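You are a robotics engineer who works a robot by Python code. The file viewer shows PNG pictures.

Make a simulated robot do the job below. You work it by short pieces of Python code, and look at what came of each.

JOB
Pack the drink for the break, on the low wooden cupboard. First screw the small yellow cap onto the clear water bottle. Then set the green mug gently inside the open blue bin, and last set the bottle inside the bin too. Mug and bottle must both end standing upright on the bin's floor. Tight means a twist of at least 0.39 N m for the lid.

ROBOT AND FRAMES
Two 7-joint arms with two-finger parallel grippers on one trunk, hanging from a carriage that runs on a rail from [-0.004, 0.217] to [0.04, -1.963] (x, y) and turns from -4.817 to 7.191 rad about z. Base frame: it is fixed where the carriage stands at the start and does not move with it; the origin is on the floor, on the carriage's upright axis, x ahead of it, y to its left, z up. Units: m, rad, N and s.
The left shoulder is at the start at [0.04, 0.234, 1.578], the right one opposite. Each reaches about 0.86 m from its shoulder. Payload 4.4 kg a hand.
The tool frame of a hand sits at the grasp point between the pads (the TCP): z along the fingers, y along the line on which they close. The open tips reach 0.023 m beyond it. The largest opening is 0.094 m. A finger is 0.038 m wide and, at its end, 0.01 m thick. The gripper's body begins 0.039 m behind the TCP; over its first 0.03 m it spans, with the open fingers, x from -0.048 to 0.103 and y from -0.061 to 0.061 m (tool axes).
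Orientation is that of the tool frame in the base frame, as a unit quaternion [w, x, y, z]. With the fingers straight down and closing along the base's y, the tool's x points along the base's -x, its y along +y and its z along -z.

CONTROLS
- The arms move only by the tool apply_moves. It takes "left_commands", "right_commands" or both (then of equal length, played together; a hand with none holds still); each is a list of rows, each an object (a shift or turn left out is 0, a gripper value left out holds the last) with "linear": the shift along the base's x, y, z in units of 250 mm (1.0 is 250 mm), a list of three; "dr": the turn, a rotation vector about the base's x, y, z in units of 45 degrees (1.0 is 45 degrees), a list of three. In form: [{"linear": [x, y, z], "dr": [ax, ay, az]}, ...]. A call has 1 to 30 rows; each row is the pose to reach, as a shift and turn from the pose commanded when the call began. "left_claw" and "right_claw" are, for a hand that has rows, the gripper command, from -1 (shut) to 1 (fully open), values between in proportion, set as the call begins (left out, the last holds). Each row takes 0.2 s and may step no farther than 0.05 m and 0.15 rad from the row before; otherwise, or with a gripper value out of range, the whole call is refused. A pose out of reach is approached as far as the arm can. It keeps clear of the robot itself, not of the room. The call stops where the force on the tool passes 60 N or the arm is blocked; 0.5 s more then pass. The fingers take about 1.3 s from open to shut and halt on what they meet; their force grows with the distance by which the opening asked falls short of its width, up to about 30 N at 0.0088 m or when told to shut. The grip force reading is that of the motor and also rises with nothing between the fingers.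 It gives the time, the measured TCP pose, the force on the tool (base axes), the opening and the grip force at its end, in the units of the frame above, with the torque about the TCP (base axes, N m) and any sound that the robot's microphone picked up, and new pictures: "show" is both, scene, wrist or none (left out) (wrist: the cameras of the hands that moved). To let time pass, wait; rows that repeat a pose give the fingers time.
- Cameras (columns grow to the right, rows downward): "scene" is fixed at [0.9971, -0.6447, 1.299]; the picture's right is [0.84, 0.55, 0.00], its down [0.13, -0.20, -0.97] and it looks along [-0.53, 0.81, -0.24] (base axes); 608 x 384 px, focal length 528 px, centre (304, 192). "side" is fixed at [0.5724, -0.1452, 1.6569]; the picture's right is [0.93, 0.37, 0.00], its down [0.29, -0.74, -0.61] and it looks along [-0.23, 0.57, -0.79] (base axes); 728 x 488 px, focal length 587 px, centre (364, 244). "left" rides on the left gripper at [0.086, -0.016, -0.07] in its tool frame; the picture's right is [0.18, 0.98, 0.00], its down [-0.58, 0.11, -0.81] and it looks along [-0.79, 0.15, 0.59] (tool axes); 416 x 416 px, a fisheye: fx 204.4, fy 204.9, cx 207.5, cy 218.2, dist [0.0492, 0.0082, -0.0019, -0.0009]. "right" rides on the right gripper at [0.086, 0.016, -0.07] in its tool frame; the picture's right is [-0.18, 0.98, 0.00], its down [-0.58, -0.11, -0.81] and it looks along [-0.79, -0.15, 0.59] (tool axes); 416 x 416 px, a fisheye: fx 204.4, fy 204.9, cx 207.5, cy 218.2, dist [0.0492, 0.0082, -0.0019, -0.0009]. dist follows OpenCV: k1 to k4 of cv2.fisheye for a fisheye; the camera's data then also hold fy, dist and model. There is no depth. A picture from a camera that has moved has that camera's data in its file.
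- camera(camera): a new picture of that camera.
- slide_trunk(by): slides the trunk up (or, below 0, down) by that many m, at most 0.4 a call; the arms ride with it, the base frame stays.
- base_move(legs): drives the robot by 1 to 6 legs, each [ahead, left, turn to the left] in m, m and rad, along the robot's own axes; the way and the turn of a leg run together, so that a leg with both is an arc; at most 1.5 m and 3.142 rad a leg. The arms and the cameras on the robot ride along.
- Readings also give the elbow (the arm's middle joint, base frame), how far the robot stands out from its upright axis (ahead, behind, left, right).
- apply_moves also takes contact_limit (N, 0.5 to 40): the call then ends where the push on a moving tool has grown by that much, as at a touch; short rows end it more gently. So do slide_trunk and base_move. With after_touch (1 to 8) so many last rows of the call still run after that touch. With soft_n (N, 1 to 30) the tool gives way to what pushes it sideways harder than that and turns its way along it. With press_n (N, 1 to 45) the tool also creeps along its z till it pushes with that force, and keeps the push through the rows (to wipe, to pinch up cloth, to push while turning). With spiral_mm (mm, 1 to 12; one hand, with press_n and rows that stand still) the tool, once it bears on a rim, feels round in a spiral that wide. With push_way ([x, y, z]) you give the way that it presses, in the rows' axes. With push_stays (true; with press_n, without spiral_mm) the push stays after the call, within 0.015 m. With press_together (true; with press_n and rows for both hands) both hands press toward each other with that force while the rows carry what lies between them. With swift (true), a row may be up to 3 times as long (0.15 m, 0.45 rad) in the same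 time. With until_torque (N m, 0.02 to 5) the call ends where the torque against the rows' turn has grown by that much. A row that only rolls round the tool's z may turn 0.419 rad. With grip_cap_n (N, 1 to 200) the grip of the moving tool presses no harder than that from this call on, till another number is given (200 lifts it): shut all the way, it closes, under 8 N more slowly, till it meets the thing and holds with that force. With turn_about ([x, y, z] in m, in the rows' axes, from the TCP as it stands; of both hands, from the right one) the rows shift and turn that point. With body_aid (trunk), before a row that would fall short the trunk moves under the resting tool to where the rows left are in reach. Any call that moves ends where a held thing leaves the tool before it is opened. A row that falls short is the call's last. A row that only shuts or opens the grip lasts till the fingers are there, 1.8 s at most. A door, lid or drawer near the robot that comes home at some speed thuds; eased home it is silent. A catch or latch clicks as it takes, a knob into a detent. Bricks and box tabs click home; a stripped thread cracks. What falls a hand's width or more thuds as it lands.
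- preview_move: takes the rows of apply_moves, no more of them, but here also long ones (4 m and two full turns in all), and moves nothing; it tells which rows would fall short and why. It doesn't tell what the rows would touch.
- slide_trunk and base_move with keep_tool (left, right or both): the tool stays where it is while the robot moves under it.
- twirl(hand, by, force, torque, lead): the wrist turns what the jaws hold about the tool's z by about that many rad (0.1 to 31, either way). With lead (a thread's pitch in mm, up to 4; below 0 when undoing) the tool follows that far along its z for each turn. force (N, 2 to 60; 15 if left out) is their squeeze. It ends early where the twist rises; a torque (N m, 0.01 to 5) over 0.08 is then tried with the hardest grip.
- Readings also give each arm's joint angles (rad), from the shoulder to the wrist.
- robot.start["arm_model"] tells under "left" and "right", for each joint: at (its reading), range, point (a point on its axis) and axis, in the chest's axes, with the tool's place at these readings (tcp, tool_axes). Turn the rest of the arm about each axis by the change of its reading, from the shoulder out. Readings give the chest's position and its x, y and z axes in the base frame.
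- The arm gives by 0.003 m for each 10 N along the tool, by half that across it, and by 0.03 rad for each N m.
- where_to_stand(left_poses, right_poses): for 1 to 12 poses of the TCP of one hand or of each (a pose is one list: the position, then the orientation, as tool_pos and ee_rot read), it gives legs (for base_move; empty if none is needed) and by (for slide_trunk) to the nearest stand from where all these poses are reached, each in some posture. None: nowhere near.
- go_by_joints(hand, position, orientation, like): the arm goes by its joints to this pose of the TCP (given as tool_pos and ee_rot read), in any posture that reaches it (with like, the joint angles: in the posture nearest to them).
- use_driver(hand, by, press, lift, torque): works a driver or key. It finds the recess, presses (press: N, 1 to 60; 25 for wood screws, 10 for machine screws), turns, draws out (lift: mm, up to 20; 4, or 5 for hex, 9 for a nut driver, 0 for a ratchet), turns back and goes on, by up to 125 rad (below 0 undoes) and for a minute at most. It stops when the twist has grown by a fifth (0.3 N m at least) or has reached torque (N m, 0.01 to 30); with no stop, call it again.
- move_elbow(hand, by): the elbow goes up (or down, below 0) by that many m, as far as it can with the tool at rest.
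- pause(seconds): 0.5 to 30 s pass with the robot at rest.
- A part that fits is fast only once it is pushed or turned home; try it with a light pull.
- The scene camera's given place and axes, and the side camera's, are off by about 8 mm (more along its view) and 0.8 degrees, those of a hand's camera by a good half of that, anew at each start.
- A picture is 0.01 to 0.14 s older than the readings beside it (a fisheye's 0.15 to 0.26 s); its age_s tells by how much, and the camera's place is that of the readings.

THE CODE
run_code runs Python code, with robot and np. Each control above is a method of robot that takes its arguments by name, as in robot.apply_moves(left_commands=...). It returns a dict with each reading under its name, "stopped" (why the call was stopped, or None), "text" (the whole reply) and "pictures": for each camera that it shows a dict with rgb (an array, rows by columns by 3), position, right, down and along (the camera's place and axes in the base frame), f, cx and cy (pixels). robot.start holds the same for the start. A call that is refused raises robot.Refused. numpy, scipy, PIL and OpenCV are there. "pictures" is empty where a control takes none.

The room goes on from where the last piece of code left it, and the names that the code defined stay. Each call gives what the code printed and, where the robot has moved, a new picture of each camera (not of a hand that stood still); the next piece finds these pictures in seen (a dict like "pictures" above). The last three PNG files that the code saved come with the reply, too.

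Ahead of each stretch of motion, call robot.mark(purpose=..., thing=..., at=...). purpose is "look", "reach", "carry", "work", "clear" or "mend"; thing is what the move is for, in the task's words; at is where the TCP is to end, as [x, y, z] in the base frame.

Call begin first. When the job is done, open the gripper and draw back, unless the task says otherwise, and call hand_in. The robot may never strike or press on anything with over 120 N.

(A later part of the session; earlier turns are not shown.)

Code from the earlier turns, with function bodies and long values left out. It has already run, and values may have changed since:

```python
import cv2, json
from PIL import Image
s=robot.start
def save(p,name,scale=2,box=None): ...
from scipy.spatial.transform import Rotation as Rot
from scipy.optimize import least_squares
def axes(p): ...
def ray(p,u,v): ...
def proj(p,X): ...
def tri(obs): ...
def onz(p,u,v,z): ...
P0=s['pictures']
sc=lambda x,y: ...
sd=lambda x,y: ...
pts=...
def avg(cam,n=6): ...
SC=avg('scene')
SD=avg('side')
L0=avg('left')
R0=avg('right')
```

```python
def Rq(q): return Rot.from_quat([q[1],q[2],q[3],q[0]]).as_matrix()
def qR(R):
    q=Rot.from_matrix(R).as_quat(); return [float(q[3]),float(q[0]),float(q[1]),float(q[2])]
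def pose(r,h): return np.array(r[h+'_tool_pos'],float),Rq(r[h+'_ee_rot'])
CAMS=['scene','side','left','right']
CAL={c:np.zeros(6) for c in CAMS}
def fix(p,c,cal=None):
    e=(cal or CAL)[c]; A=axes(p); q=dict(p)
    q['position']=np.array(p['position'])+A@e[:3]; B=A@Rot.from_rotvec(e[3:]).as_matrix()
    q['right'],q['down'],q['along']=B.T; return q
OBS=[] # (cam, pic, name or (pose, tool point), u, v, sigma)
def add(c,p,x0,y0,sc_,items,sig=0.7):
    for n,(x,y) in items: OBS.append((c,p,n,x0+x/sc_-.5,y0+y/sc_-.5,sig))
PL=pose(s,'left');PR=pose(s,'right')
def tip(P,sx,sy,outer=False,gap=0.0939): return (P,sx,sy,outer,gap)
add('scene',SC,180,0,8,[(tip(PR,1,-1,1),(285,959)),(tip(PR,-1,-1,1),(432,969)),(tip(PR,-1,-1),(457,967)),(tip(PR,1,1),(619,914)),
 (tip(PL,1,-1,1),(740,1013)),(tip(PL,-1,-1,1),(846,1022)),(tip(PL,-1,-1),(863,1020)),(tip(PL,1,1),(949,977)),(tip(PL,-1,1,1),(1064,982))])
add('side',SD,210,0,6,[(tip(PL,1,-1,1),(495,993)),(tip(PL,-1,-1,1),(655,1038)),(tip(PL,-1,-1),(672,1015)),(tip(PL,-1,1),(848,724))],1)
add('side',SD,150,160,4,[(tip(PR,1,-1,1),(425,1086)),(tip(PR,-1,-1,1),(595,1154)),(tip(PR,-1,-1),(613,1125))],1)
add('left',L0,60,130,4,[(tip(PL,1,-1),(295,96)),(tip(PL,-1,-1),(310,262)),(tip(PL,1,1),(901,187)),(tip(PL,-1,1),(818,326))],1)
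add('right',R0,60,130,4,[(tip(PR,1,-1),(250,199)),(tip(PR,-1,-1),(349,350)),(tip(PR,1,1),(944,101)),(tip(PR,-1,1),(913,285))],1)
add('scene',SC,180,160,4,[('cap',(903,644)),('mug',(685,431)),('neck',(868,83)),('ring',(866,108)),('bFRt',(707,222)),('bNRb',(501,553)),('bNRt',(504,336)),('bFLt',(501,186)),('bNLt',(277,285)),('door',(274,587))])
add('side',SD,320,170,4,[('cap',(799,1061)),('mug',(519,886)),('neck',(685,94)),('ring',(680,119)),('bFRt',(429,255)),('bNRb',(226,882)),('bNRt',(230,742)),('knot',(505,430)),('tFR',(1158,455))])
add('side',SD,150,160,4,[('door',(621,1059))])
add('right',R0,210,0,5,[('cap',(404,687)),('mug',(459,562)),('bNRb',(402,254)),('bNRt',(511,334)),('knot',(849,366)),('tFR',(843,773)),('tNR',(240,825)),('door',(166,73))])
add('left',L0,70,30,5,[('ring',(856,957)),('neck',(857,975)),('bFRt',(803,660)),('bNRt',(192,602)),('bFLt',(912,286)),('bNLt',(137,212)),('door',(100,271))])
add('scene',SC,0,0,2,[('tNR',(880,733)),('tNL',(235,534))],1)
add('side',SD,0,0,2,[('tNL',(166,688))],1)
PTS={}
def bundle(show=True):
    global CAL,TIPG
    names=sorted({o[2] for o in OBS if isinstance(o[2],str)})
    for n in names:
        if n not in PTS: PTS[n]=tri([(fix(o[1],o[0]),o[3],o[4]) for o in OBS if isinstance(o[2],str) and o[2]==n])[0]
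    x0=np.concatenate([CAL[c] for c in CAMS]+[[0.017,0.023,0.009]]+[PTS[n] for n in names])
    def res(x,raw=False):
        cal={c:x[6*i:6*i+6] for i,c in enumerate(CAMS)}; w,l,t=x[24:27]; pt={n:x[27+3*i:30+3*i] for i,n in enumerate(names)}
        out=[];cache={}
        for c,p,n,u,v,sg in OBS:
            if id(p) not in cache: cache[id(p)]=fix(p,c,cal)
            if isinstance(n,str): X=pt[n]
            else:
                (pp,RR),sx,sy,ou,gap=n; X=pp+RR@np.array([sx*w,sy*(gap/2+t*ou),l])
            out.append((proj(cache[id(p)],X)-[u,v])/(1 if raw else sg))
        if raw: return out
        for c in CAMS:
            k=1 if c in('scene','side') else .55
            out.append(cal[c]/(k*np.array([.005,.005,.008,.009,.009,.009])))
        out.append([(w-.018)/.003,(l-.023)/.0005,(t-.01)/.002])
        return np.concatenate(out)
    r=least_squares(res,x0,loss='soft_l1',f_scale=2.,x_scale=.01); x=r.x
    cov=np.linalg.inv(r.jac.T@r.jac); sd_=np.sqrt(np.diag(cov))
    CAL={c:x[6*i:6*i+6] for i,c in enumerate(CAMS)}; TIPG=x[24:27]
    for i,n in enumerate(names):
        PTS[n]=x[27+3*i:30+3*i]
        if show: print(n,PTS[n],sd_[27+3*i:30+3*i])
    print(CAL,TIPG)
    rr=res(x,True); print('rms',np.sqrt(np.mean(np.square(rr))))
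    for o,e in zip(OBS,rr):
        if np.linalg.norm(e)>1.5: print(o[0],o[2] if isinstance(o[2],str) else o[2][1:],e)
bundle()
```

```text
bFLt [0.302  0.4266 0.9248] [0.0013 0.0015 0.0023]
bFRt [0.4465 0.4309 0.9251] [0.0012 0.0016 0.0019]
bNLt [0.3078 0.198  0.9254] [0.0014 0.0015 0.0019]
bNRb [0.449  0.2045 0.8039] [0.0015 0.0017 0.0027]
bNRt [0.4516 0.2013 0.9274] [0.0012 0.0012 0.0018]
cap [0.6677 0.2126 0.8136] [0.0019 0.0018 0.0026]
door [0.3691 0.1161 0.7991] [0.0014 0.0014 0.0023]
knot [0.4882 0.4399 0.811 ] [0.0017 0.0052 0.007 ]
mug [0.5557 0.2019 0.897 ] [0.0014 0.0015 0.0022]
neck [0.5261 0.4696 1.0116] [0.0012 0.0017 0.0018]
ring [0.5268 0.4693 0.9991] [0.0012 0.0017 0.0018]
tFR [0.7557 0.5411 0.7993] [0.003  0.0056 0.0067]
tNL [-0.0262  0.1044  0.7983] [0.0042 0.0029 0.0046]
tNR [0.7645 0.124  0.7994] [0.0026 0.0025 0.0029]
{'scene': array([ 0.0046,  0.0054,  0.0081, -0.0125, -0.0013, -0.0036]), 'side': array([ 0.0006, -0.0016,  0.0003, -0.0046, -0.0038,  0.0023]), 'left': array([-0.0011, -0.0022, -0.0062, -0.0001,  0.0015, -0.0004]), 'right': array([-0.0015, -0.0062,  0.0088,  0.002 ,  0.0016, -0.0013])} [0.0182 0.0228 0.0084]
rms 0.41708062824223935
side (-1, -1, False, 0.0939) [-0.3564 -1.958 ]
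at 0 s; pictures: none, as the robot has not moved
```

```python
cS,cD,cL,cR=fix(SC,'scene'),fix(SD,'side'),fix(L0,'left'),fix(R0,'right')
def rz(p,u,v,c):
    o,d=ray(p,u,v); t=np.dot(np.array(c[:2])-o[:2],d[:2])/np.dot(d[:2],d[:2]); X=o+t*d
    return round(float(np.cross(d[:2]/np.linalg.norm(d[:2]),np.array(c[:2])-X[:2])),4),round(float(X[2]),4)
f=lambda x,y:(cS,180+x/4-.5,160+y/4-.5); g=lambda x,y:(cD,320+x/4-.5,170+y/4-.5)
B=PTS['ring']
for xy in [(801,420),(908,420),(802,330),(913,330),(804,270),(916,270),(807,215),(916,215),(842,125),(891,125),(838,108),(895,108),(845,83),(891,83)]: print('bottle',xy,rz(*f(*xy),B))
for xy in [(602,431),(769,431),(606,600),(760,600)]: print('mug',rz(*f(*xy),PTS['mug']))
for xy in [(870,655),(938,655)]: print('cap',rz(*f(*xy),PTS['cap']))
print('cap bottom front',onz(*f(903,684),.80), 'mug bottom front',onz(*f(683,644),.8),'bottle front',onz(*f(855,441),.8))
print('handle',onz(*g(497,730),.875),onz(cR,210+593/5-.5,487/5-.5,.86))
# wall corner (vertical line) from two cameras
def vline(obs):
    A=[];b=[]
    for p,u,v in obs:
        o,d=ray(p,u,v); n=np.array([-d[1],d[0]]);n/=np.linalg.norm(n);A.append(n);b.append(n@o[:2])
    return np.linalg.lstsq(np.array(A),np.array(b),rcond=None)[0]
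print('room corner',vline([(cS,115,200),(cD,60,203)]))
print('front post left edge',vline([(cS,487,250),(cR,60+790/4,130+340/4)]),'right edge',vline([(cS,513,250),(cR,60+830/4,130+340/4)]))
print('front post',vline([(cS,500.5,243),(cR,60+805/4,130+322/4)]))
print('back post',vline([(cD,1390/2,461/2),(cR,60+1250/4,130+188/4),(cL,60+660/4,130+385/4)]))
print('back edge',onz(*g(440,257),.8),onz(*g(800,352),.8),onz(cL,70+1000/5,30+500/5,.8))
print('spray',tri([(cS,470/2,370/2),(cL,115,12)]),onz(cS,472/2,533/2,.8),'jar',tri([(cS,422/2,360/2),(cD,380/2,368/2)]))
def circ(c,r,z,n=60):
    a=np.linspace(0,2*np.pi,n); return np.stack([c[0]+r*np.cos(a),c[1]+r*np.sin(a),np.full(n,z)],1)
def over(p,curves,name,scale,box):
    im=cv2.resize(np.ascontiguousarray(p['rgb'][box[1]:box[3],box[0]:box[2]]),None,fx=scale,fy=scale,interpolation=cv2.INTER_CUBIC)
    for C in curves:
        uv=(proj(p,np.array(C))-box[:2]+.5)*scale-.5
        cv2.polylines(im,[np.round(uv*16).astype(np.int32)],False,(255,0,0),1,cv2.LINE_AA,4)
    Image.fromarray(im).save(name)
cur=[circ(B,.0305,z) for z in(.805,.86,.935)]+[circ(B,.0125,1.012)]+[circ(PTS['mug'],.04,.897),circ(PTS['mug'],.037,.8),circ(PTS['cap'],.0153,.8136),circ(PTS['cap'],.0153,.8)]
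over(cS,cur,'a.png',7,(310,165,440,345));over(cD,cur,'b.png',4,(400,170,560,470))
```

```text
bottle (801, 420) (-0.0299, 0.8028)
bottle (908, 420) (0.0333, 0.8077)
bottle (802, 330) (-0.0316, 0.8602)
bottle (913, 330) (0.0333, 0.8646)
bottle (804, 270) (-0.0319, 0.8978)
bottle (916, 270) (0.0331, 0.9019)
bottle (807, 215) (-0.0314, 0.9318)
bottle (916, 215) (0.0313, 0.9354)
bottle (842, 125) (-0.0135, 0.9871)
bottle (891, 125) (0.0144, 0.9885)
bottle (838, 108) (-0.0163, 0.9972)
bottle (895, 108) (0.0161, 0.9987)
bottle (845, 83) (-0.0129, 1.0122)
bottle (891, 83) (0.0131, 1.0134)
mug (-0.04, 0.8964)
mug (0.0397, 0.8999)
mug (-0.0366, 0.8073)
mug (0.0385, 0.8113)
cap (-0.0153, 0.806)
cap (0.0157, 0.8096)
cap bottom front [0.673  0.2003 0.8   ] mug bottom front [0.5704 0.1775 0.8   ] bottle front [0.5373 0.4514 0.8   ]
handle [0.5307 0.2672 0.875 ] [0.5384 0.2767 0.86  ]
room corner [-0.5583  0.5086]
front post left edge [0.8272 0.1014] right edge [0.8561 0.1342]
front post [0.8415 0.1163]
back post [0.8176 0.5228]
back edge [0.4305 0.5297 0.8   ] [0.5983 0.5373 0.8   ] [0.4243 0.5347 0.8   ]
spray (array([0.2222, 0.257 , 1.0029]), [0.0003, 0.0003]) [0.2151 0.2602 0.8   ] jar (array([0.0731, 0.3433, 0.978 ]), [0.0045, 0.0045])
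at 0 s; pictures: a.png, b.png
```

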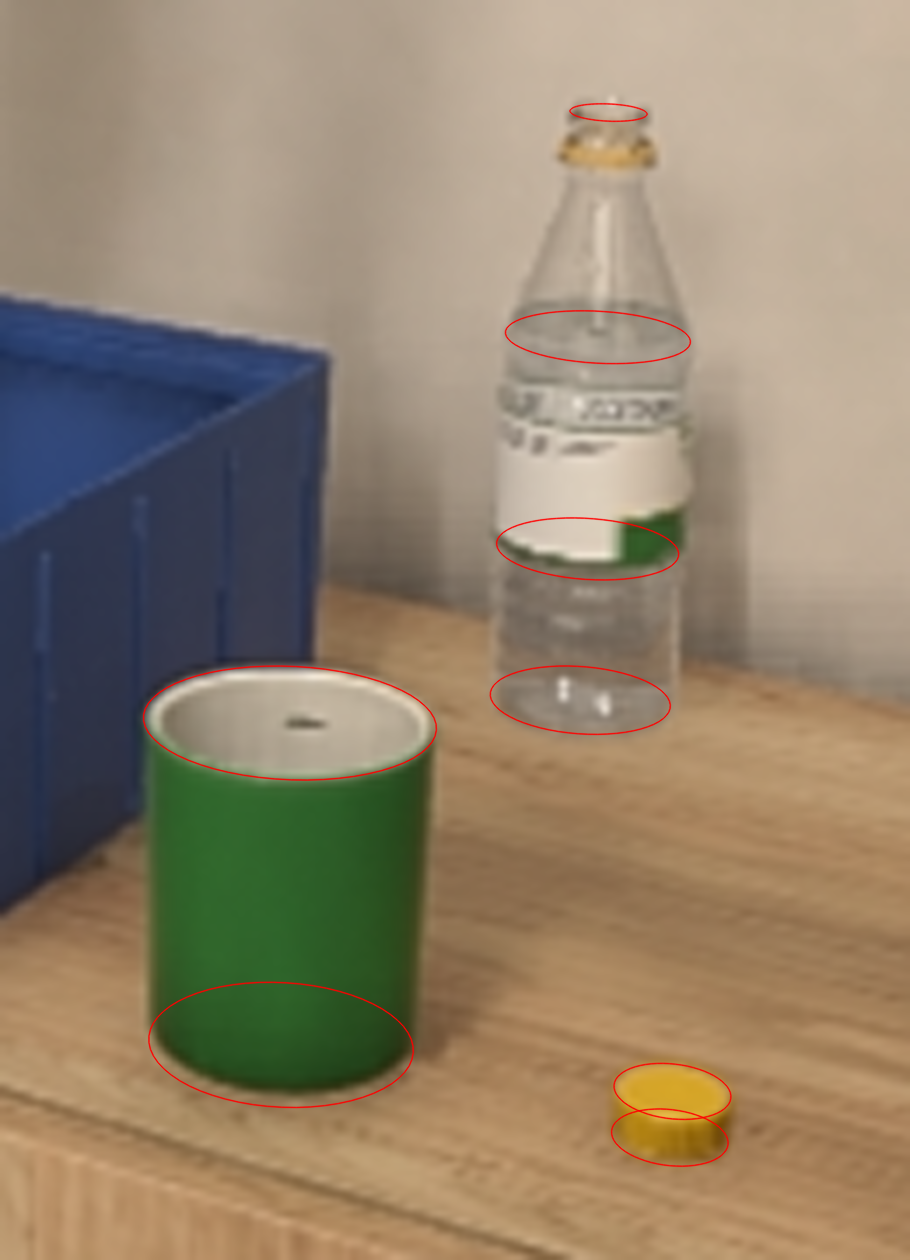

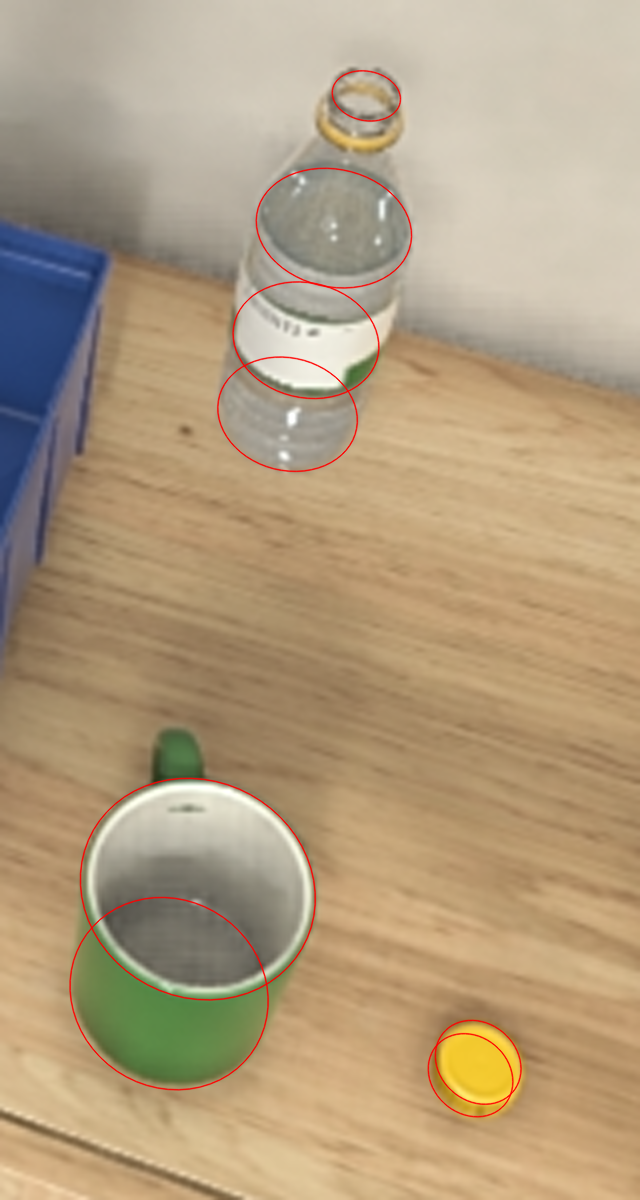

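```python
AM=s['arm_model']
def Rz(a): return Rot.from_rotvec([0,0,a]).as_matrix()
DOWN=np.diag([-1.,1,-1])
def top(yaw): return Rz(np.radians(yaw))@DOWN
def sideR(al,tilt=0):
    a=np.radians(al);t=np.radians(tilt); z=np.array([-np.sin(a)*np.cos(t),np.cos(a)*np.cos(t),-np.sin(t)]); x=np.array([0,0,1.])-z*z[2]; x/=np.linalg.norm(x)
    return np.array([x,np.cross(z,x),z]).T
def rod(a,t):
    K=np.array([[0,-a[2],a[1]],[a[2],0,-a[0]],[-a[1],a[0],0]]); return np.eye(3)+np.sin(t)*K+(1-np.cos(t))*K@K
MM={h:{k:np.array(v,float) for k,v in AM[h].items()} for h in AM}
for h in MM: MM[h]['axis']/=np.linalg.norm(MM[h]['axis'],axis=1)[:,None]
def fk(h,q,st):
    m=MM[h]; R=Rz(st[2]); t=np.array([st[0],st[1],st[3]]); P=[];A=[]
    for i in range(7):
        p=R@m['point'][i]+t; a=R@m['axis'][i]; P.append(p);A.append(a)
        Q=rod(a,q[i]-m['at'][i]); R=Q@R; t=Q@(t-p)+p
    return R@m['tcp']+t,R@m['tool_axes'].T,np.array(P),np.array(A)
def ik(h,q,st,p,R,it=30,pull=0.0,qref=None):
    q=np.array(q,float); lo,hi=MM[h]['range'].T
    for i in range(it):
        x,Rr,P,A=fk(h,q,st); e=np.concatenate([p-x,Rot.from_matrix(R@Rr.T).as_rotvec()*.3])
        J=np.vstack([np.cross(A,x-P).T,A.T*.3]); Ji=J.T@np.linalg.inv(J@J.T+1e-5*np.eye(6)); dq=Ji@e
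        if pull: dq+=(np.eye(7)-Ji@J)@((qref-q)*pull)
        dq*=min(1,.3/max(np.abs(dq).max(),1e-9)); q=np.clip(q+dq,lo+.02,hi-.02)
        if np.abs(dq).max()<1e-4: break
    return q,float(np.linalg.norm(e))
def stand(r): 
    c=r['chest position']; return np.array([c[0],c[1],r['robot x, y, heading'][2],c[2]])
def row(dp,dr=(0,0,0)): return {'linear':[float(v) for v in np.array(dp)/.25],'dr':[float(v) for v in np.array(dr)/(np.pi/4)]}
print(robot.preview_move(left_commands=[row([.356,-.15,.1],[0,0,np.pi/4])])['text'])
print(robot.where_to_stand(left_poses=[[.6677,.2126,.8245]+qR(top(45))])['text'])
print(robot.where_to_stand(right_poses=[[.5275,.4695,.9]+qR(sideR(35))])['text'])
print(robot.where_to_stand(right_poses=[[.57,.40,.9]+qR(sideR(35))],left_poses=[[.57,.40,1.03]+qR(top(45))])['text'])
```

```text
every row is in reach
legs: [[0.0, 0.0, -0.524]]
by: -0.4
legs: [[-0.0014, 0.0674, 0.0], [0.0, 0.0, 1.047]]
by: -0.5
legs: [[-0.003, 0.1499, 0.0], [0.0, 0.0, 0.524]]
by: -0.5
at 0 s; pictures: scene, side
```

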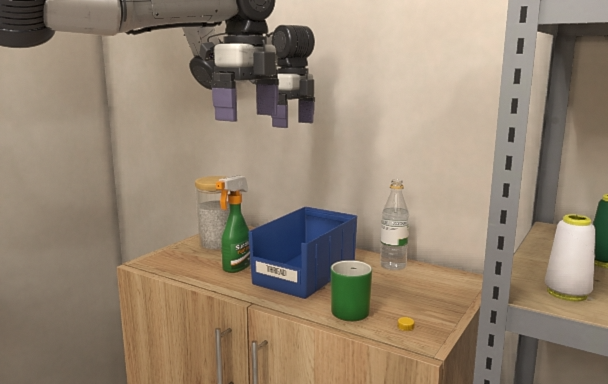

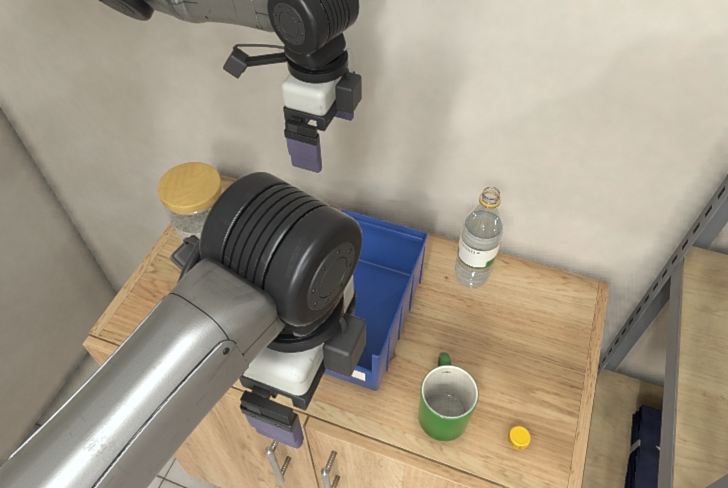

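```python
def sbox(X,c,hs,a=0.022):
    q=np.abs((X-np.array(c))@Rz(a))-np.array(hs); return np.linalg.norm(np.maximum(q,0),axis=1)+np.minimum(q.max(1),0)
def scyl(X,c,r,z0,z1):
    q=np.stack([np.linalg.norm(X[:,:2]-np.array(c[:2]),axis=1)-r,np.abs(X[:,2]-(z0+z1)/2)-(z1-z0)/2],1); return np.linalg.norm(np.maximum(q,0),axis=1)+np.minimum(q.max(1),0)
BINC=np.array([.377,.3142])
OB={'table':lambda X:sbox(X,[.365,.323,.4],[.397,.21,.4]),'wall':lambda X:.532+.022*X[:,0]-X[:,1],
'bin':lambda X:np.maximum(sbox(X,[*BINC,.863],[.074,.116,.063]),-sbox(X,[*BINC,.95],[.069,.108,.146])),
'mug':lambda X:np.minimum(scyl(X,PTS['mug'],.04,.8,.899),sbox(X,[.539,.253,.85],[.007,.022,.037],.33)),
'spray':lambda X:scyl(X,[.218,.258],.055,.8,1.025),'jar':lambda X:scyl(X,[.073,.343],.06,.8,.99),'shelf':lambda X:sbox(X,[1.31,.33,1],[.5,.225,1])}
def boxpts(x,y,z): return np.array([[a,b,c] for a in np.linspace(*x,3) for b in np.linspace(*y,5) for c in np.linspace(*z,3)])
def handpts(h,gap):
    cy=-.016 if h=='left' else .016
    return np.vstack([boxpts((-.028,.028),(-.058,.058),(-.095,-.039)),boxpts((-.049,-.028),(-.022,.022),(-.085,-.048)),boxpts((.072,.108),(cy-.018,cy+.018),(-.095,-.055)),boxpts((-.02,.02),(gap/2,gap/2+.014),(-.039,.023)),boxpts((-.02,.02),(-gap/2-.014,-gap/2),(-.039,.023))])
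def body(h,q,st,gap=.094):
    x,R,P,A=fk(h,q,st); ln=lambda a,b,n:np.linspace(a,b,n)
    return {'upper':(ln(P[1],P[3],10),.062),'elbow':(P[3:4],.078),'fore':(ln(P[3],P[5],14),.05),'wrist':(ln(P[5]-.018*A[5],P[5]+.018*A[5],3),.046),'hand':(x+handpts(h,gap)@R.T,0)}
def clear(h,q,st,gap=.094,skip=()):
    b=body(h,q,st,gap); return sorted([(round(float(f(X).min()-r),3),k,o) for k,(X,r) in b.items() for o,f in OB.items() if (k,o) not in skip])
def selfclear(ql,qr,st):
    a=body('left',ql,st);b=body('right',qr,st)
    return min((round(float(np.linalg.norm(X[:,None]-Y[None],axis=2).min()-r-r2),3),k,k2) for k,(X,r) in a.items() for k2,(Y,r2) in b.items())
def track(h,q,st,way,n=15):
    x,R,_,_=fk(h,q,st); out=[]
    for p,Rt in way:
        rv=Rot.from_matrix(Rt@R.T).as_rotvec()
        for t in np.linspace(0,1,n+1)[1:]:
            q,e=ik(h,q,st,x+(np.array(p)-x)*t,Rot.from_rotvec(rv*t).as_matrix()@R); out.append((q,e))
        x,R=np.array(p),Rt
    return out
def family(h,q,st,skip=()):
    p,R,_,_=fk(h,q,st); lo,hi=MM[h]['range'].T; res=[]
    for sg in(-1,1):
        qq=q.copy(); prev=None; L=[]
        for i in range(20):
            x,Rr,P,A=fk(h,qq,st); J=np.vstack([np.cross(A,x-P).T,A.T]); n=np.linalg.svd(J)[2][-1]
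            n=n*np.sign(n[2])*sg if prev is None else n*np.sign(n@prev); prev=n
            if i%4==0 and (i or sg>0): L.append((i*sg,qq.round(2),P[3].round(2),clear(h,qq,st,skip=skip)[:2]))
            qq,e=ik(h,qq+.12*n,st,p,R)
            if e>1e-3 or min((qq-lo).min(),(hi-qq).min())<.025: break
        res+=L[::-1] if sg<0 else L
    for r in res: print('  ',*r)
qL0=np.array(s['left_joint angles']);qR0=np.array(s['right_joint angles'])
for st in ([0,0,0,1.23],[0,0,-.35,1.36]):
    q,e=track('left',qL0,st,[([.6677,.2126,.8245],top(45))])[-1]; print('cap',st,e); family('left',q,st,[('hand','table'),('hand','mug')])
for st,al in (([0,.15,.96,1.33],30),([0,.15,.7,1.27],30),([0,.1,.96,1.28],35),([0,.15,.52,1.2],35)):
    q,e=track('right',qR0,st,[([.5275,.4695,.9],sideR(al))])[-1]; print('bottle',st,al,e); family('right',q,st,[('hand','bin'),('hand','wall'),('hand','table')])
```

```text
cap [0, 0, 0, 1.23] 1.0029602148053154e-07
   -16 [ 1.19  0.32 -1.54  0.76  1.39 -1.25  1.25] [0.38 0.32 1.1 ] [(0.047, 'upper', 'spray'), (0.059, 'fore', 'mug')]
   -12 [ 1.08  0.3  -1.2   0.76  1.1  -1.37  1.21] [0.37 0.32 1.07] [(0.022, 'upper', 'spray'), (0.036, 'elbow', 'spray')]
   -8 [ 0.98  0.24 -0.87  0.76  0.8  -1.47  1.13] [0.36 0.3  1.04] [(-0.002, 'upper', 'spray'), (0.014, 'elbow', 'spray')]
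   -4 [ 0.9   0.15 -0.54  0.76  0.5  -1.55  1.03] [0.35 0.28 1.02] [(-0.02, 'upper', 'spray'), (-0.001, 'elbow', 'spray')]
   0 [ 0.86  0.04 -0.22  0.76  0.19 -1.6   0.9 ] [0.34 0.24 1.01] [(-0.029, 'upper', 'spray'), (-0.007, 'elbow', 'spray')]
   4 [ 0.85 -0.07  0.1   0.76 -0.12 -1.6   0.77] [0.34 0.21 1.01] [(-0.027, 'upper', 'spray'), (-0.001, 'elbow', 'spray')]
   8 [ 0.88 -0.18  0.42  0.76 -0.43 -1.57  0.64] [0.34 0.18 1.02] [(-0.011, 'upper', 'spray'), (0.014, 'elbow', 'bin')]
   12 [ 0.94 -0.28  0.75  0.76 -0.74 -1.49  0.53] [0.35 0.15 1.03] [(0.013, 'upper', 'spray'), (0.037, 'elbow', 'spray')]
   16 [ 1.04 -0.35  1.09  0.76 -1.03 -1.4   0.45] [0.36 0.13 1.06] [(0.038, 'upper', 'spray'), (0.052, 'fore', 'mug')]
cap [0, 0, -0.35, 1.36] 2.0108724193485344e-08
   -16 [ 0.85  0.68 -1.33  0.84  1.3  -1.03  1.31] [0.41 0.32 1.16] [(0.062, 'wrist', 'mug'), (0.064, 'fore', 'mug')]
   -12 [ 0.72  0.63 -0.97  0.84  1.05 -1.15  1.25] [0.39 0.32 1.13] [(0.062, 'fore', 'mug'), (0.062, 'wrist', 'mug')]
   -8 [ 0.61  0.55 -0.62  0.84  0.79 -1.27  1.16] [0.38 0.3  1.11] [(0.058, 'elbow', 'spray'), (0.059, 'fore', 'mug')]
   -4 [ 0.55  0.43 -0.28  0.84  0.52 -1.36  1.04] [0.36 0.28 1.08] [(0.029, 'elbow', 'spray'), (0.045, 'upper', 'spray')]
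   0 [ 0.53  0.3   0.05  0.84  0.23 -1.41  0.9 ] [0.35 0.24 1.07] [(0.013, 'elbow', 'spray'), (0.029, 'upper', 'spray')]
   4 [ 0.56  0.17  0.37  0.84 -0.06 -1.42  0.74] [0.35 0.2  1.06] [(0.02, 'elbow', 'spray'), (0.036, 'upper', 'spray')]
   8 [ 0.63  0.05  0.69  0.84 -0.35 -1.39  0.59] [0.36 0.16 1.07] [(0.045, 'elbow', 'spray'), (0.054, 'fore', 'mug')]
   12 [ 0.73 -0.03  1.01  0.84 -0.64 -1.32  0.45] [0.37 0.13 1.09] [(0.057, 'fore', 'mug'), (0.066, 'wrist', 'mug')]
   16 [ 0.85 -0.08  1.34  0.84 -0.92 -1.21  0.34] [0.39 0.11 1.12] [(0.06, 'fore', 'mug'), (0.065, 'wrist', 'mug')]
bottle [0, 0.15, 0.96, 1.33] 30 3.890653420616794e-06
   -16 [ 0.8   0.71 -1.54  0.98  0.32  0.99 -2.46] [0.52 0.1  1.12] [(0.016, 'fore', 'mug'), (0.028, 'wrist', 'mug')]
   -12 [ 0.66  0.69 -1.22  0.98  0.02  0.97 -2.31] [0.5  0.09 1.09] [(0.009, 'fore', 'mug'), (0.03, 'wrist', 'mug')]
   -8 [ 0.53  0.63 -0.92  0.98 -0.28  0.99 -2.16] [0.48 0.08 1.07] [(0.002, 'fore', 'mug'), (0.032, 'wrist', 'mug')]
   -4 [ 0.43  0.55 -0.62  0.98 -0.6   1.05 -2.01] [0.45 0.08 1.04] [(-0.004, 'fore', 'mug'), (0.034, 'wrist', 'mug')]
   0 [ 0.37  0.43 -0.32  0.98 -0.91  1.15 -1.89] [0.42 0.09 1.02] [(-0.01, 'fore', 'mug'), (0.015, 'fore', 'bin')]
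   4 [ 0.34  0.29 -0.02  0.98 -1.22  1.29 -1.81] [0.39 0.11 1.  ] [(-0.011, 'fore', 'mug'), (-0.008, 'fore', 'bin')]
   8 [ 0.36  0.14  0.28  0.98 -1.52  1.46 -1.77] [0.36 0.14 1.  ] [(-0.018, 'fore', 'bin'), (-0.012, 'fore', 'mug')]
   12 [ 0.42  0.01  0.58  0.98 -1.81  1.63 -1.79] [0.33 0.18 1.  ] [(-0.021, 'fore', 'bin'), (-0.009, 'fore', 'mug')]
   16 [ 0.52 -0.1   0.89  0.98 -2.11  1.78 -1.85] [0.32 0.22 1.01] [(-0.024, 'elbow', 'spray'), (-0.014, 'fore', 'bin')]
bottle [0, 0.15, 0.7, 1.27] 30 3.1325008569814365e-06
   -16 [ 0.99  0.46 -1.61  0.92  0.16  0.97 -2.25] [0.49 0.08 1.08] [(0.004, 'fore', 'mug'), (0.031, 'wrist', 'mug')]
   -12 [ 0.86  0.44 -1.31  0.92 -0.16  0.97 -2.1 ] [0.48 0.07 1.05] [(-0.003, 'fore', 'mug'), (0.033, 'wrist', 'mug')]
   -8 [ 0.75  0.4  -1.01  0.92 -0.48  1.01 -1.95] [0.45 0.07 1.02] [(-0.011, 'fore', 'mug'), (0.033, 'fore', 'bin')]
   -4 [ 0.65  0.32 -0.71  0.92 -0.8   1.09 -1.83] [0.43 0.07 1.  ] [(-0.018, 'fore', 'mug'), (0.012, 'fore', 'bin')]
   0 [ 0.58  0.21 -0.41  0.92 -1.12  1.21 -1.73] [0.4  0.09 0.98] [(-0.021, 'fore', 'mug'), (-0.012, 'fore', 'bin')]
   4 [ 0.55  0.08 -0.1   0.92 -1.42  1.36 -1.69] [0.37 0.12 0.97] [(-0.033, 'fore', 'bin'), (-0.018, 'fore', 'mug')]
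   8 [ 0.55 -0.06  0.2   0.92 -1.72  1.52 -1.69] [0.34 0.15 0.97] [(-0.034, 'fore', 'bin'), (-0.018, 'fore', 'mug')]
   12 [ 0.6  -0.19  0.52  0.92 -2.02  1.67 -1.73] [0.32 0.19 0.98] [(-0.033, 'fore', 'bin'), (-0.023, 'elbow', 'bin')]
   16 [ 0.69 -0.29  0.83  0.92 -2.32  1.8  -1.82] [0.32 0.22 1.  ] [(-0.028, 'elbow', 'spray'), (-0.022, 'fore', 'bin')]
bottle [0, 0.1, 0.96, 1.28] 35 4.136856781832875e-06
   -16 [ 0.93  0.66 -1.57  0.96  0.25  1.   -2.32] [0.53 0.09 1.09] [(0.016, 'fore', 'mug'), (0.041, 'wrist', 'table')]
   -12 [ 0.8   0.64 -1.26  0.96 -0.06  0.99 -2.17] [0.51 0.08 1.06] [(0.006, 'fore', 'mug'), (0.039, 'wrist', 'table')]
   -8 [ 0.67  0.59 -0.95  0.96 -0.37  1.02 -2.02] [0.49 0.07 1.04] [(-0.003, 'fore', 'mug'), (0.038, 'wrist', 'table')]
   -4 [ 0.57  0.51 -0.65  0.96 -0.68  1.09 -1.88] [0.47 0.07 1.01] [(-0.012, 'fore', 'mug'), (0.037, 'wrist', 'table')]
   0 [ 0.5   0.39 -0.34  0.96 -0.99  1.19 -1.77] [0.44 0.08 0.99] [(-0.017, 'fore', 'mug'), (0.014, 'fore', 'bin')]
   4 [ 0.48  0.26 -0.04  0.96 -1.29  1.34 -1.7 ] [0.4  0.1  0.97] [(-0.02, 'fore', 'mug'), (-0.012, 'fore', 'bin')]
   8 [ 0.49  0.11  0.26  0.96 -1.59  1.5  -1.68] [0.37 0.14 0.97] [(-0.029, 'fore', 'bin'), (-0.016, 'fore', 'mug')]
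   12 [ 0.55 -0.02  0.57  0.96 -1.89  1.67 -1.71] [0.35 0.17 0.97] [(-0.03, 'fore', 'bin'), (-0.023, 'elbow', 'bin')]
   16 [ 0.64 -0.13  0.87  0.96 -2.19  1.81 -1.78] [0.33 0.21 0.99] [(-0.022, 'fore', 'bin'), (-0.011, 'elbow', 'bin')]
bottle [0, 0.15, 0.52, 1.2] 35 3.6097611819393263e-06
   -16 [ 1.15  0.24 -1.7   0.8   0.1   1.09 -2.08] [0.47 0.08 1.04] [(-0.0, 'fore', 'mug'), (0.038, 'wrist', 'table')]
   -12 [ 1.04  0.24 -1.4   0.8  -0.23  1.1  -1.94] [0.46 0.08 1.02] [(-0.009, 'fore', 'mug'), (0.035, 'fore', 'bin')]
   -8 [ 0.93  0.2  -1.1   0.8  -0.56  1.15 -1.81] [0.44 0.08 0.99] [(-0.017, 'fore', 'mug'), (0.018, 'fore', 'bin')]
   -4 [ 0.84  0.14 -0.79  0.8  -0.88  1.23 -1.71] [0.42 0.09 0.97] [(-0.023, 'fore', 'mug'), (-0.001, 'fore', 'bin')]
   0 [ 0.77  0.04 -0.48  0.8  -1.2   1.35 -1.64] [0.39 0.11 0.95] [(-0.027, 'fore', 'mug'), (-0.023, 'fore', 'bin')]
   4 [ 0.73 -0.08 -0.17  0.81 -1.51  1.49 -1.61] [0.37 0.13 0.94] [(-0.043, 'fore', 'bin'), (-0.024, 'fore', 'mug')]
   8 [ 0.73 -0.2   0.15  0.81 -1.82  1.63 -1.62] [0.35 0.16 0.95] [(-0.048, 'fore', 'bin'), (-0.035, 'elbow', 'bin')]
   12 [ 0.77 -0.31  0.46  0.81 -2.13  1.75 -1.67] [0.33 0.19 0.96] [(-0.044, 'elbow', 'bin'), (-0.039, 'fore', 'bin')]
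at 0 s; pictures: none, as the robot has not moved
```

```python
print('side wall foot',onz(cD,37,424,0),onz(cD,92,357,0))
st=[0.0,-.07,np.radians(72),1.40]
def tilted(yaw,t): R=top(yaw); return R@Rot.from_rotvec([0,-np.radians(t),0]).as_matrix()
print(tilted(60,12)[:,2])
H=np.array([.265,.39]); ZB=.99
def lside(az,tilt,up=False):
    R=sideR(az-90,tilt); return R if up else R@Rz(np.pi)
hi=list(st);hi[3]=1.576
for az,t,up in((0,0,False),(10,0,False),(-10,0,False),(0,0,True)):
    T=track('left',qL0,hi,[([H[0]-.004,H[1],ZB+.105+.176],lside(az,t,up))]); ql=T[-1][0]
    print(az,t,up,ql.round(2),max(e for q,e in T),fk('left',ql,st)[2][3],min(clear('left',q,hi)[0] for q,e in T),clear('left',ql,st)[:3])
ql=track('left',qL0,hi,[([H[0]-.004,H[1],ZB+.105+.176],lside(0,0))])[-1][0]
q=track('right',qR0,hi,[([.52,.455,1.08+.176],tilted(55,12))])[-1][0]
for n,p,R in [('neck',[.5275,.4695,1.015],tilted(55,12)),('up',[.5,.43,1.19],tilted(55,12)),('H',[*H,ZB+.215],tilted(55,12)),('off',[*H,ZB+.26],tilted(55,12)),('overcap',[.66,.2126,.97],top(-50)),('cap',[.6677,.2126,.8245],top(-50)),('overcap',[.66,.2126,.97],top(-50)),('H',[*H,ZB+.26],top(75)),('H',[*H,ZB+.225],top(-50)),('H',[*H,ZB+.225],top(-180)),('overmug',[.5557,.2,1.0],top(-60)),('mug',[.5557,.2,.89],top(-60)),('overmug',[.5557,.2,1.04],top(-60)),('overbin',[.38,.255,1.04],top(-45)),('bin',[.38,.255,.895],top(-45)),('overbin',[.38,.255,1.1],top(-45)),('H',[*H,ZB+.225],top(-45)),('bin2',[.39,.365,1.2],top(-45)),('bin2',[.39,.365,1.025],top(-45))]:
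    q,e=track('right',q,st,[(p,R)])[-1]; print(n,q.round(2),round(e,4),fk('right',q,st)[2][3].round(2),clear('right',q,st,.06)[:3],selfclear(ql,q,st))
```

```text
side wall foot [-0.5391  0.0733  0.    ] [-0.5256  0.307   0.    ]
[ 0.104   0.1801 -0.9781]
0 0 False [ 0.36  0.02 -0.59  1.49  1.53 -0.69 -1.24] 4.6104679105900404e-05 [-0.1533  0.1854  1.0581] (0.086, 'hand', 'wall') [(0.034, 'hand', 'jar'), (0.042, 'wrist', 'jar'), (0.043, 'fore', 'jar')]
10 0 False [ 0.43  0.16 -0.85  1.56  1.41 -0.29 -0.96] 3.708856925113372e-05 [-0.1917  0.2193  1.07  ] (0.084, 'hand', 'wall') [(0.034, 'hand', 'spray'), (0.038, 'hand', 'jar'), (0.044, 'wrist', 'jar')]
-10 0 False [ 0.38 -0.05 -0.47  1.4   1.57 -0.96 -1.34] 3.697428798968009e-05 [-0.1279  0.1871  1.0641] (0.066, 'fore', 'wall') [(0.033, 'hand', 'jar'), (0.043, 'fore', 'jar'), (0.045, 'wrist', 'jar')]
0 0 True [ 0.22 -0.38 -0.08  1.49  1.14 -1.16  1.76] 0.00010908129465532252 [-0.0433  0.0968  1.0683] (0.043, 'wrist', 'wall') [(0.041, 'wrist', 'jar'), (0.045, 'fore', 'jar'), (0.046, 'hand', 'spray')]
neck [ 1.04  0.55 -1.17  0.95 -2.12  1.23 -2.46] 0.0 [0.49 0.12 1.24] [(0.024, 'hand', 'wall'), (0.051, 'fore', 'wall'), (0.055, 'wrist', 'wall')] (0.15, 'hand', 'hand')
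up [ 1.2   0.76 -1.11  1.45 -2.03  1.6  -2.25] 0.0 [0.55 0.08 1.31] [(0.063, 'hand', 'wall'), (0.09, 'fore', 'wall'), (0.09, 'wrist', 'wall')] (0.161, 'hand', 'hand')
H [ 1.18  0.5  -1.17  1.87 -2.07  1.84 -1.65] 0.0 [0.48 0.15 1.28] [(0.098, 'hand', 'wall'), (0.116, 'wrist', 'wall'), (0.125, 'fore', 'wall')] (0.034, 'hand', 'hand')
off [ 1.24  0.49 -1.12  1.87 -2.    1.91 -1.64] 0.0 [0.48 0.16 1.3 ] [(0.098, 'hand', 'wall'), (0.116, 'wrist', 'wall'), (0.125, 'fore', 'wall')] (0.079, 'hand', 'hand')
overcap [ 0.57  1.07 -0.87  1.31 -1.93  1.26 -0.88] 0.0 [ 0.58 -0.08  1.24] [(0.051, 'hand', 'mug'), (0.089, 'wrist', 'shelf'), (0.09, 'hand', 'shelf')] (0.307, 'hand', 'hand')
cap [ 0.58  0.76 -0.9   0.72 -1.95  1.01 -1.18] 0.0 [ 0.52 -0.01  1.17] [(0.002, 'hand', 'table'), (0.01, 'hand', 'mug'), (0.059, 'wrist', 'mug')] (0.334, 'hand', 'fore')
overcap [ 0.57  1.07 -0.87  1.31 -1.93  1.26 -0.88] 0.0 [ 0.58 -0.08  1.24] [(0.051, 'hand', 'mug'), (0.089, 'wrist', 'shelf'), (0.09, 'hand', 'shelf')] (0.307, 'hand', 'hand')
H [ 1.25  0.47 -1.09  1.76 -1.81  1.93 -2.02] 0.0 [0.48 0.17 1.3 ] [(0.088, 'wrist', 'wall'), (0.095, 'hand', 'wall'), (0.098, 'fore', 'wall')] (0.083, 'hand', 'hand')
H [ 1.1   0.44 -0.98  1.76 -1.95  1.99  0.1 ] 0.0 [0.46 0.16 1.26] [(0.042, 'hand', 'wall'), (0.089, 'wrist', 'wall'), (0.098, 'fore', 'wall')] (0.048, 'hand', 'hand')
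H [ 1.1   0.44 -0.98  1.76 -1.95  1.99  2.37] 0.0 [0.46 0.16 1.26] [(0.089, 'hand', 'wall'), (0.089, 'wrist', 'wall'), (0.098, 'fore', 'wall')] (0.063, 'hand', 'hand')
overmug [ 0.74  1.21 -1.21  1.73 -1.93  1.2  -0.3 ] 0.0 [ 0.59 -0.1   1.29] [(0.074, 'hand', 'bin'), (0.078, 'hand', 'mug'), (0.177, 'hand', 'table')] (0.219, 'hand', 'hand')
mug [ 0.63  1.04 -1.26  1.47 -2.    1.02 -0.37] 0.0 [ 0.57 -0.07  1.23] [(-0.011, 'hand', 'mug'), (0.038, 'hand', 'bin'), (0.067, 'hand', 'table')] (0.237, 'hand', 'hand')
overmug [ 0.78  1.25 -1.18  1.81 -1.89  1.27 -0.29] 0.0 [ 0.6  -0.11  1.31] [(0.106, 'hand', 'bin'), (0.118, 'hand', 'mug'), (0.192, 'fore', 'shelf')] (0.219, 'hand', 'hand')
overbin [ 0.85  0.94 -1.25  1.99 -2.06  1.48 -0.09] 0.0 [ 0.56 -0.01  1.25] [(0.063, 'hand', 'spray'), (0.091, 'hand', 'bin'), (0.154, 'wrist', 'spray')] (0.018, 'hand', 'hand')
bin [ 0.69  0.8  -1.34  1.67 -2.23  1.22 -0.19] 0.0 [ 0.53 -0.01  1.19] [(0.004, 'hand', 'bin'), (0.049, 'hand', 'spray'), (0.052, 'wrist', 'spray')] (0.072, 'hand', 'wrist')
overbin [ 0.93  0.97 -1.2   2.08 -1.96  1.59 -0.06] 0.0 [ 0.57 -0.01  1.27] [(0.082, 'hand', 'spray'), (0.151, 'hand', 'bin'), (0.184, 'elbow', 'shelf')] (0.044, 'hand', 'hand')
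H [ 1.23  0.5  -1.17  1.76 -1.83  1.85  0.06] 0.0 [0.48 0.16 1.3 ] [(0.046, 'hand', 'wall'), (0.089, 'wrist', 'wall'), (0.098, 'fore', 'wall')] (0.048, 'hand', 'hand')
bin2 [ 1.18  0.76 -1.13  1.76 -1.82  1.78 -0.19] 0.0 [0.55 0.08 1.3 ] [(0.074, 'hand', 'wall'), (0.12, 'wrist', 'wall'), (0.126, 'fore', 'wall')] (0.079, 'hand', 'hand')
bin2 [ 0.95  0.7  -1.24  1.58 -2.04  1.48 -0.28] 0.0 [0.52 0.07 1.23] [(0.074, 'hand', 'wall'), (0.076, 'hand', 'bin'), (0.094, 'hand', 'spray')] (0.029, 'hand', 'hand')
at 0 s; pictures: none, as the robot has not moved
```

```python
def rep(r,hs=('left','right')):
    global last
    last=r
    print('t',r['time_s'],'stopped',r['stopped'],'stand',stand(r))
    for h in hs: print(h,r[h+'_tool_pos'],r[h+'_ee_rot'],'F',r[h+'_force'],'T',r[h+'_torque'],'gap',r[h+'_finger_gap'],r[h+'_grip_force'],'q',r[h+'_joint angles'],'elbow',r[h+'_elbow'])
hd=np.radians(66)
robot.mark(purpose='reach',thing='clear water bottle',at=[float(v) for v in Rz(hd)@PR[0]+[0,-.055,0]])
r=robot.base_move(legs=[[0.001,-0.055,0],[0,0,float(hd)]]); rep(r); print(r['text'])
```

```text
t 3.9 stopped None stand [ 0.001  -0.0548  1.155   1.5776]
left [-0.2036, 0.3773, 1.1595] [-0.001, -0.544, 0.839, 0.0] F [-0.5, -0.4, 0.5] T [0.01, -0.02, 0.0] gap 0.0939 0.1 q [-0.229, 0.588, 0.009, 2.135, 0.595, -1.819, 0.305] elbow [-0.4041, 0.1241, 1.2678]
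right [0.1554, 0.3672, 1.2164] [0.0, -0.545, 0.839, 0.0] F [-0.5, 0.6, -0.1] T [-0.03, 0.0, 0.03] gap 0.0939 0.1 q [0.942, 0.199, -1.349, 1.634, -2.183, 1.67, -1.81] elbow [0.3962, 0.1505, 1.3624]
time_s: 3.9
left_tool_pos: [-0.2036, 0.3773, 1.1595]
left_ee_rot: [-0.001, -0.544, 0.839, 0.0]
left_force: [-0.5, -0.4, 0.5]
left_torque: [0.01, -0.02, 0.0]
left_finger_gap: 0.0939
left_grip_force: 0.1
left_joint angles: [-0.229, 0.588, 0.009, 2.135, 0.595, -1.819, 0.305]
left_elbow: [-0.4041, 0.1241, 1.2678]
right_tool_pos: [0.1554, 0.3672, 1.2164]
right_ee_rot: [0.0, -0.545, 0.839, 0.0]
right_force: [-0.5, 0.6, -0.1]
right_torque: [-0.03, 0.0, 0.03]
right_finger_gap: 0.0939
right_grip_force: 0.1
right_joint angles: [0.942, 0.199, -1.349, 1.634, -2.183, 1.67, -1.81]
right_elbow: [0.3962, 0.1505, 1.3624]
trunk travel left (down, up): [-0.715, 0.055]
robot x, y, heading: [-0.0002, -0.0547, 1.155]
stands out: [0.496, 0.094, 0.52, 0.344]
chest position: [0.001, -0.0548, 1.5776]
chest axes: [[0.4065, 0.9136, 0.0], [-0.9136, 0.4065, -0.0001], [-0.0001, 0.0, 1.0]]
at 4 s; pictures: scene, right, left, side
```

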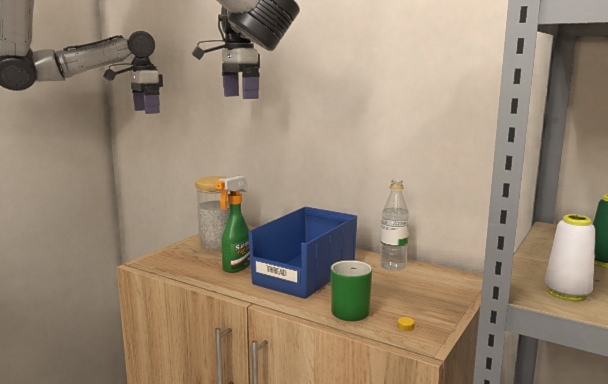

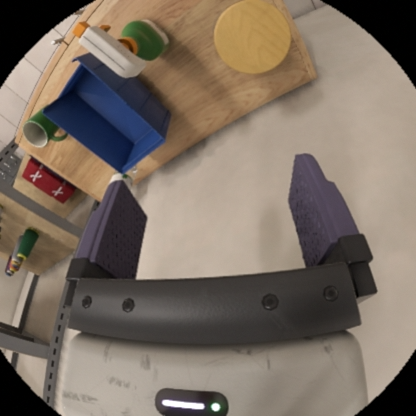

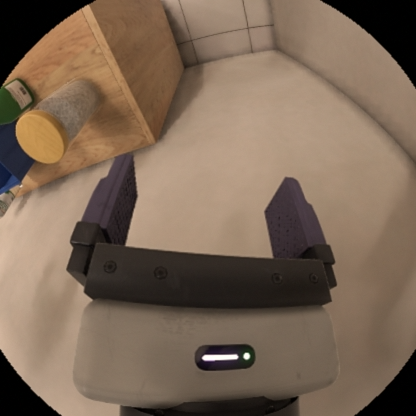

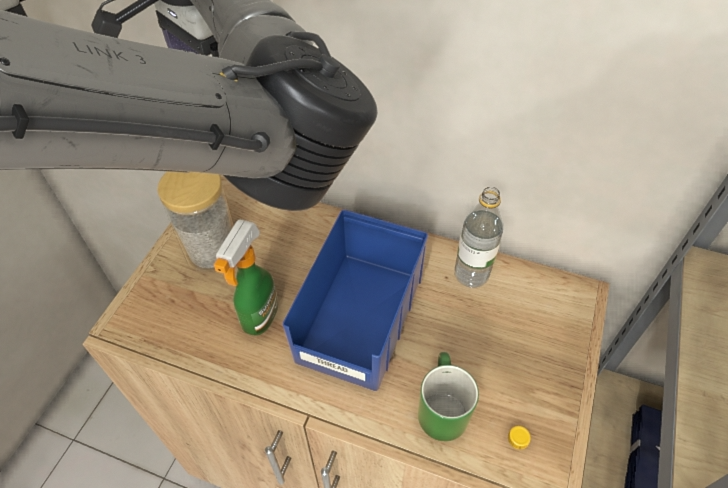

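```python
S1=dict(seen)
c1={k:fix(v,k) for k,v in S1.items()}
print('jar',tri([(c1['scene'],211,180.5),(c1['right'],252,37),(c1['left'],39,138)]))
print('spray back top',tri([(c1['scene'],244,176),(c1['side'],251,222),(c1['right'],130,73)]))
from scipy.interpolate import PchipInterpolator
from scipy.ndimage import gaussian_filter1d
from scipy.spatial.transform import Slerp
def dense(p0,R0_,way,blend=0.0,step=.04,astep=.125):
    ps=[np.array(p0,float)]+[np.array(w[0],float) for w in way]; Rs=[R0_]+[w[1] for w in way]
    L=[max(np.linalg.norm(ps[i+1]-ps[i])/step,Rot.from_matrix(Rs[i+1]@Rs[i].T).magnitude()/astep,1e-6) for i in range(len(way))]
    S=np.concatenate([[0],np.cumsum(L)]); u=np.linspace(0,S[-1],400)
    P=np.stack([np.interp(u,S,np.array(ps)[:,k]) for k in range(3)],1)
    if blend and len(way)>1:
        pad=np.vstack([2*P[0]-P[:0:-1],P,2*P[-1]-P[-2::-1]]); P=gaussian_filter1d(pad,blend/step/(u[1]-u[0]),axis=0)[399:799]
    return S[-1],u,P,Slerp(S,Rot.from_matrix(Rs))
def ease(n,a=.2):
    t=np.linspace(0,1,2001); v=np.minimum(1,np.minimum(t,1-t)/a+.05); c=np.concatenate([[0],np.cumsum((v[1:]+v[:-1])/2)]); return np.interp(np.linspace(0,1,n+1)[1:],t,c/c[-1])
def plan(left=None,right=None,blend=.02,step=.04,astep=.125,nmin=2):
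    D={h:dense(*pose(last,h),w,blend,step,astep) for h,w in(('left',left),('right',right)) if w}
    n=max(nmin,int(np.ceil(max(d[0] for d in D.values())*1.22))); n=min(n,30); e=ease(n); cmd={};path={}
    for h,(T,u,P,sl) in D.items():
        p0,R0_=pose(last,h); uu=np.clip(e*T,0,T); pp=np.stack([np.interp(uu,u,P[:,k]) for k in range(3)],1); RR=sl(uu).as_matrix()
        cmd[h+'_commands']=[row(p-p0,Rot.from_matrix(R@R0_.T).as_rotvec()) for p,R in zip(pp,RR)]; path[h]=list(zip(pp,RR))
    return cmd,path
def check(cmd,path,dz=0,gap=.06):
    st=stand(last); Q={h:np.array(last[h+'_joint angles']) for h in('left','right')}; n=len(list(path.values())[0]); worst={h:(9,) for h in path}; ws=(9,)
    for i in range(n):
        for h in path:
            Q[h],e=ik(h,Q[h],st,*path[h][i]); worst[h]=min(worst[h],clear(h,Q[h],st,gap)[0]+(i,))
        ws=min(ws,selfclear(Q['left'],Q['right'],st)+(i,))
    st[3]+=dz
    print('rows',n,worst,'self',ws)
    for h in path: print(h,'end q',Q[h].round(2),'elbow',fk(h,Q[h],st)[2][3],clear(h,Q[h],st,gap)[:3])
    print(robot.preview_move(**cmd)['text'])
claw=lambda g: float(2*g/.094-1)
DZ=-.19; H=np.array([.26,.39]); ZB=.985; GH=.105
RL=lside(-5,0); pL=np.array([*H,ZB+GH])-.005*RL[:,2]
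RN=tilted(60,12); BOT=np.array([.5272,.4695]); pN=np.array([*BOT,1.014])-np.array([*RN[:2,2],0])*.012
cmd,path=plan(left=[(pL-[0,0,DZ],RL)],right=[(pN-.06*RN[:,2]-[0,0,DZ],RN)])
check(cmd,path,DZ)
```

```text
jar (array([0.0722, 0.3462, 0.9769]), [0.006, 0.0048, 0.0016])
spray back top (array([0.2215, 0.2914, 1.0149]), [0.0025, 0.0031, 0.0019])
rows 19 {'left': (0.077, 'wrist', 'wall', 18), 'right': (0.04, 'hand', 'wall', 18)} self (0.159, 'hand', 'hand', 17)
left end q [ 0.28  0.08 -0.48  1.62  1.5  -0.78 -1.2 ] elbow [-0.1583  0.2033  1.036 ] [(0.027, 'hand', 'jar'), (0.031, 'fore', 'jar'), (0.038, 'wrist', 'jar')]
right end q [ 1.13  0.54 -1.19  1.13 -2.09  1.37 -2.49] elbow [0.5102 0.1013 1.2548] [(0.04, 'hand', 'wall'), (0.066, 'fore', 'wall'), (0.068, 'wrist', 'wall')]
every row is in reach
at 4 s; pictures: scene, side
```

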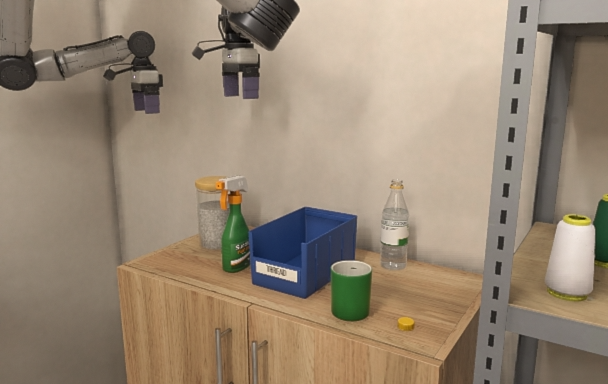

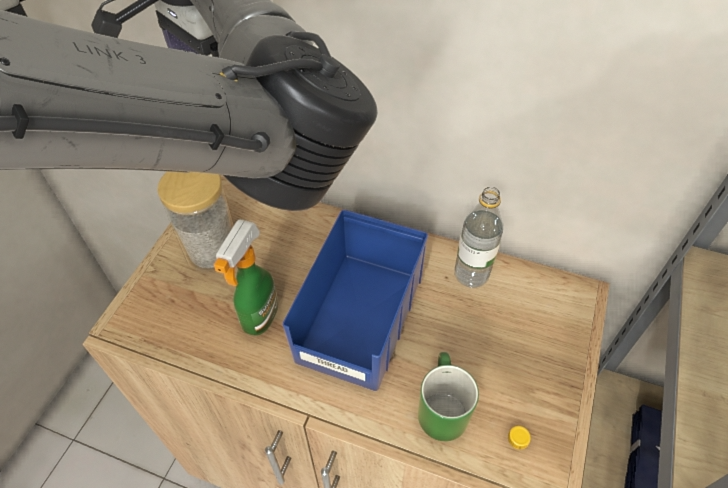

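```python
def mark(p,t,at): robot.mark(purpose=p,thing=t,at=[round(float(v),4) for v in at])
mark('reach','clear water bottle',path['right'][-1][0])
r=robot.apply_moves(**cmd,right_claw=claw(.06)); rep(r)
st=stand(r); st[3]+=DZ
for h in('left','right'):
    q=np.array(r[h+'_joint angles']); print(h,fk(h,q,stand(r))[0],path[h][-1][0],clear(h,q,st,.06)[:4])
```

```text
t 8.0 stopped None stand [ 0.001  -0.0549  1.155   1.5775]
left [0.2545, 0.3912, 1.2806] [0.707, 0.029, 0.706, -0.031] F [0.1, 0.9, 1.1] T [0.02, -0.02, 0.01] gap 0.0939 0.0 q [0.276, 0.066, -0.457, 1.621, 1.489, -0.796, -1.192] elbow [-0.1559, 0.197, 1.2267]
right [0.5184, 0.4569, 1.2629] [0.089, -0.498, 0.861, 0.05] F [0.5, -0.7, 0.1] T [0.03, 0.01, -0.01] gap 0.06 0.0 q [1.141, 0.539, -1.21, 1.131, -2.08, 1.365, -2.492] elbow [0.5114, 0.1028, 1.4495]
left [0.2537 0.3918 1.2818] [0.255  0.3904 1.28  ] [(0.026, 'hand', 'jar'), (0.032, 'fore', 'jar'), (0.039, 'wrist', 'jar'), (0.046, 'hand', 'spray')]
right [0.5169 0.4578 1.263 ] [0.5197 0.4565 1.2627] [(0.039, 'hand', 'wall'), (0.064, 'fore', 'wall'), (0.066, 'wrist', 'wall'), (0.127, 'hand', 'bin')]
at 8 s; pictures: scene, right, left, side
```

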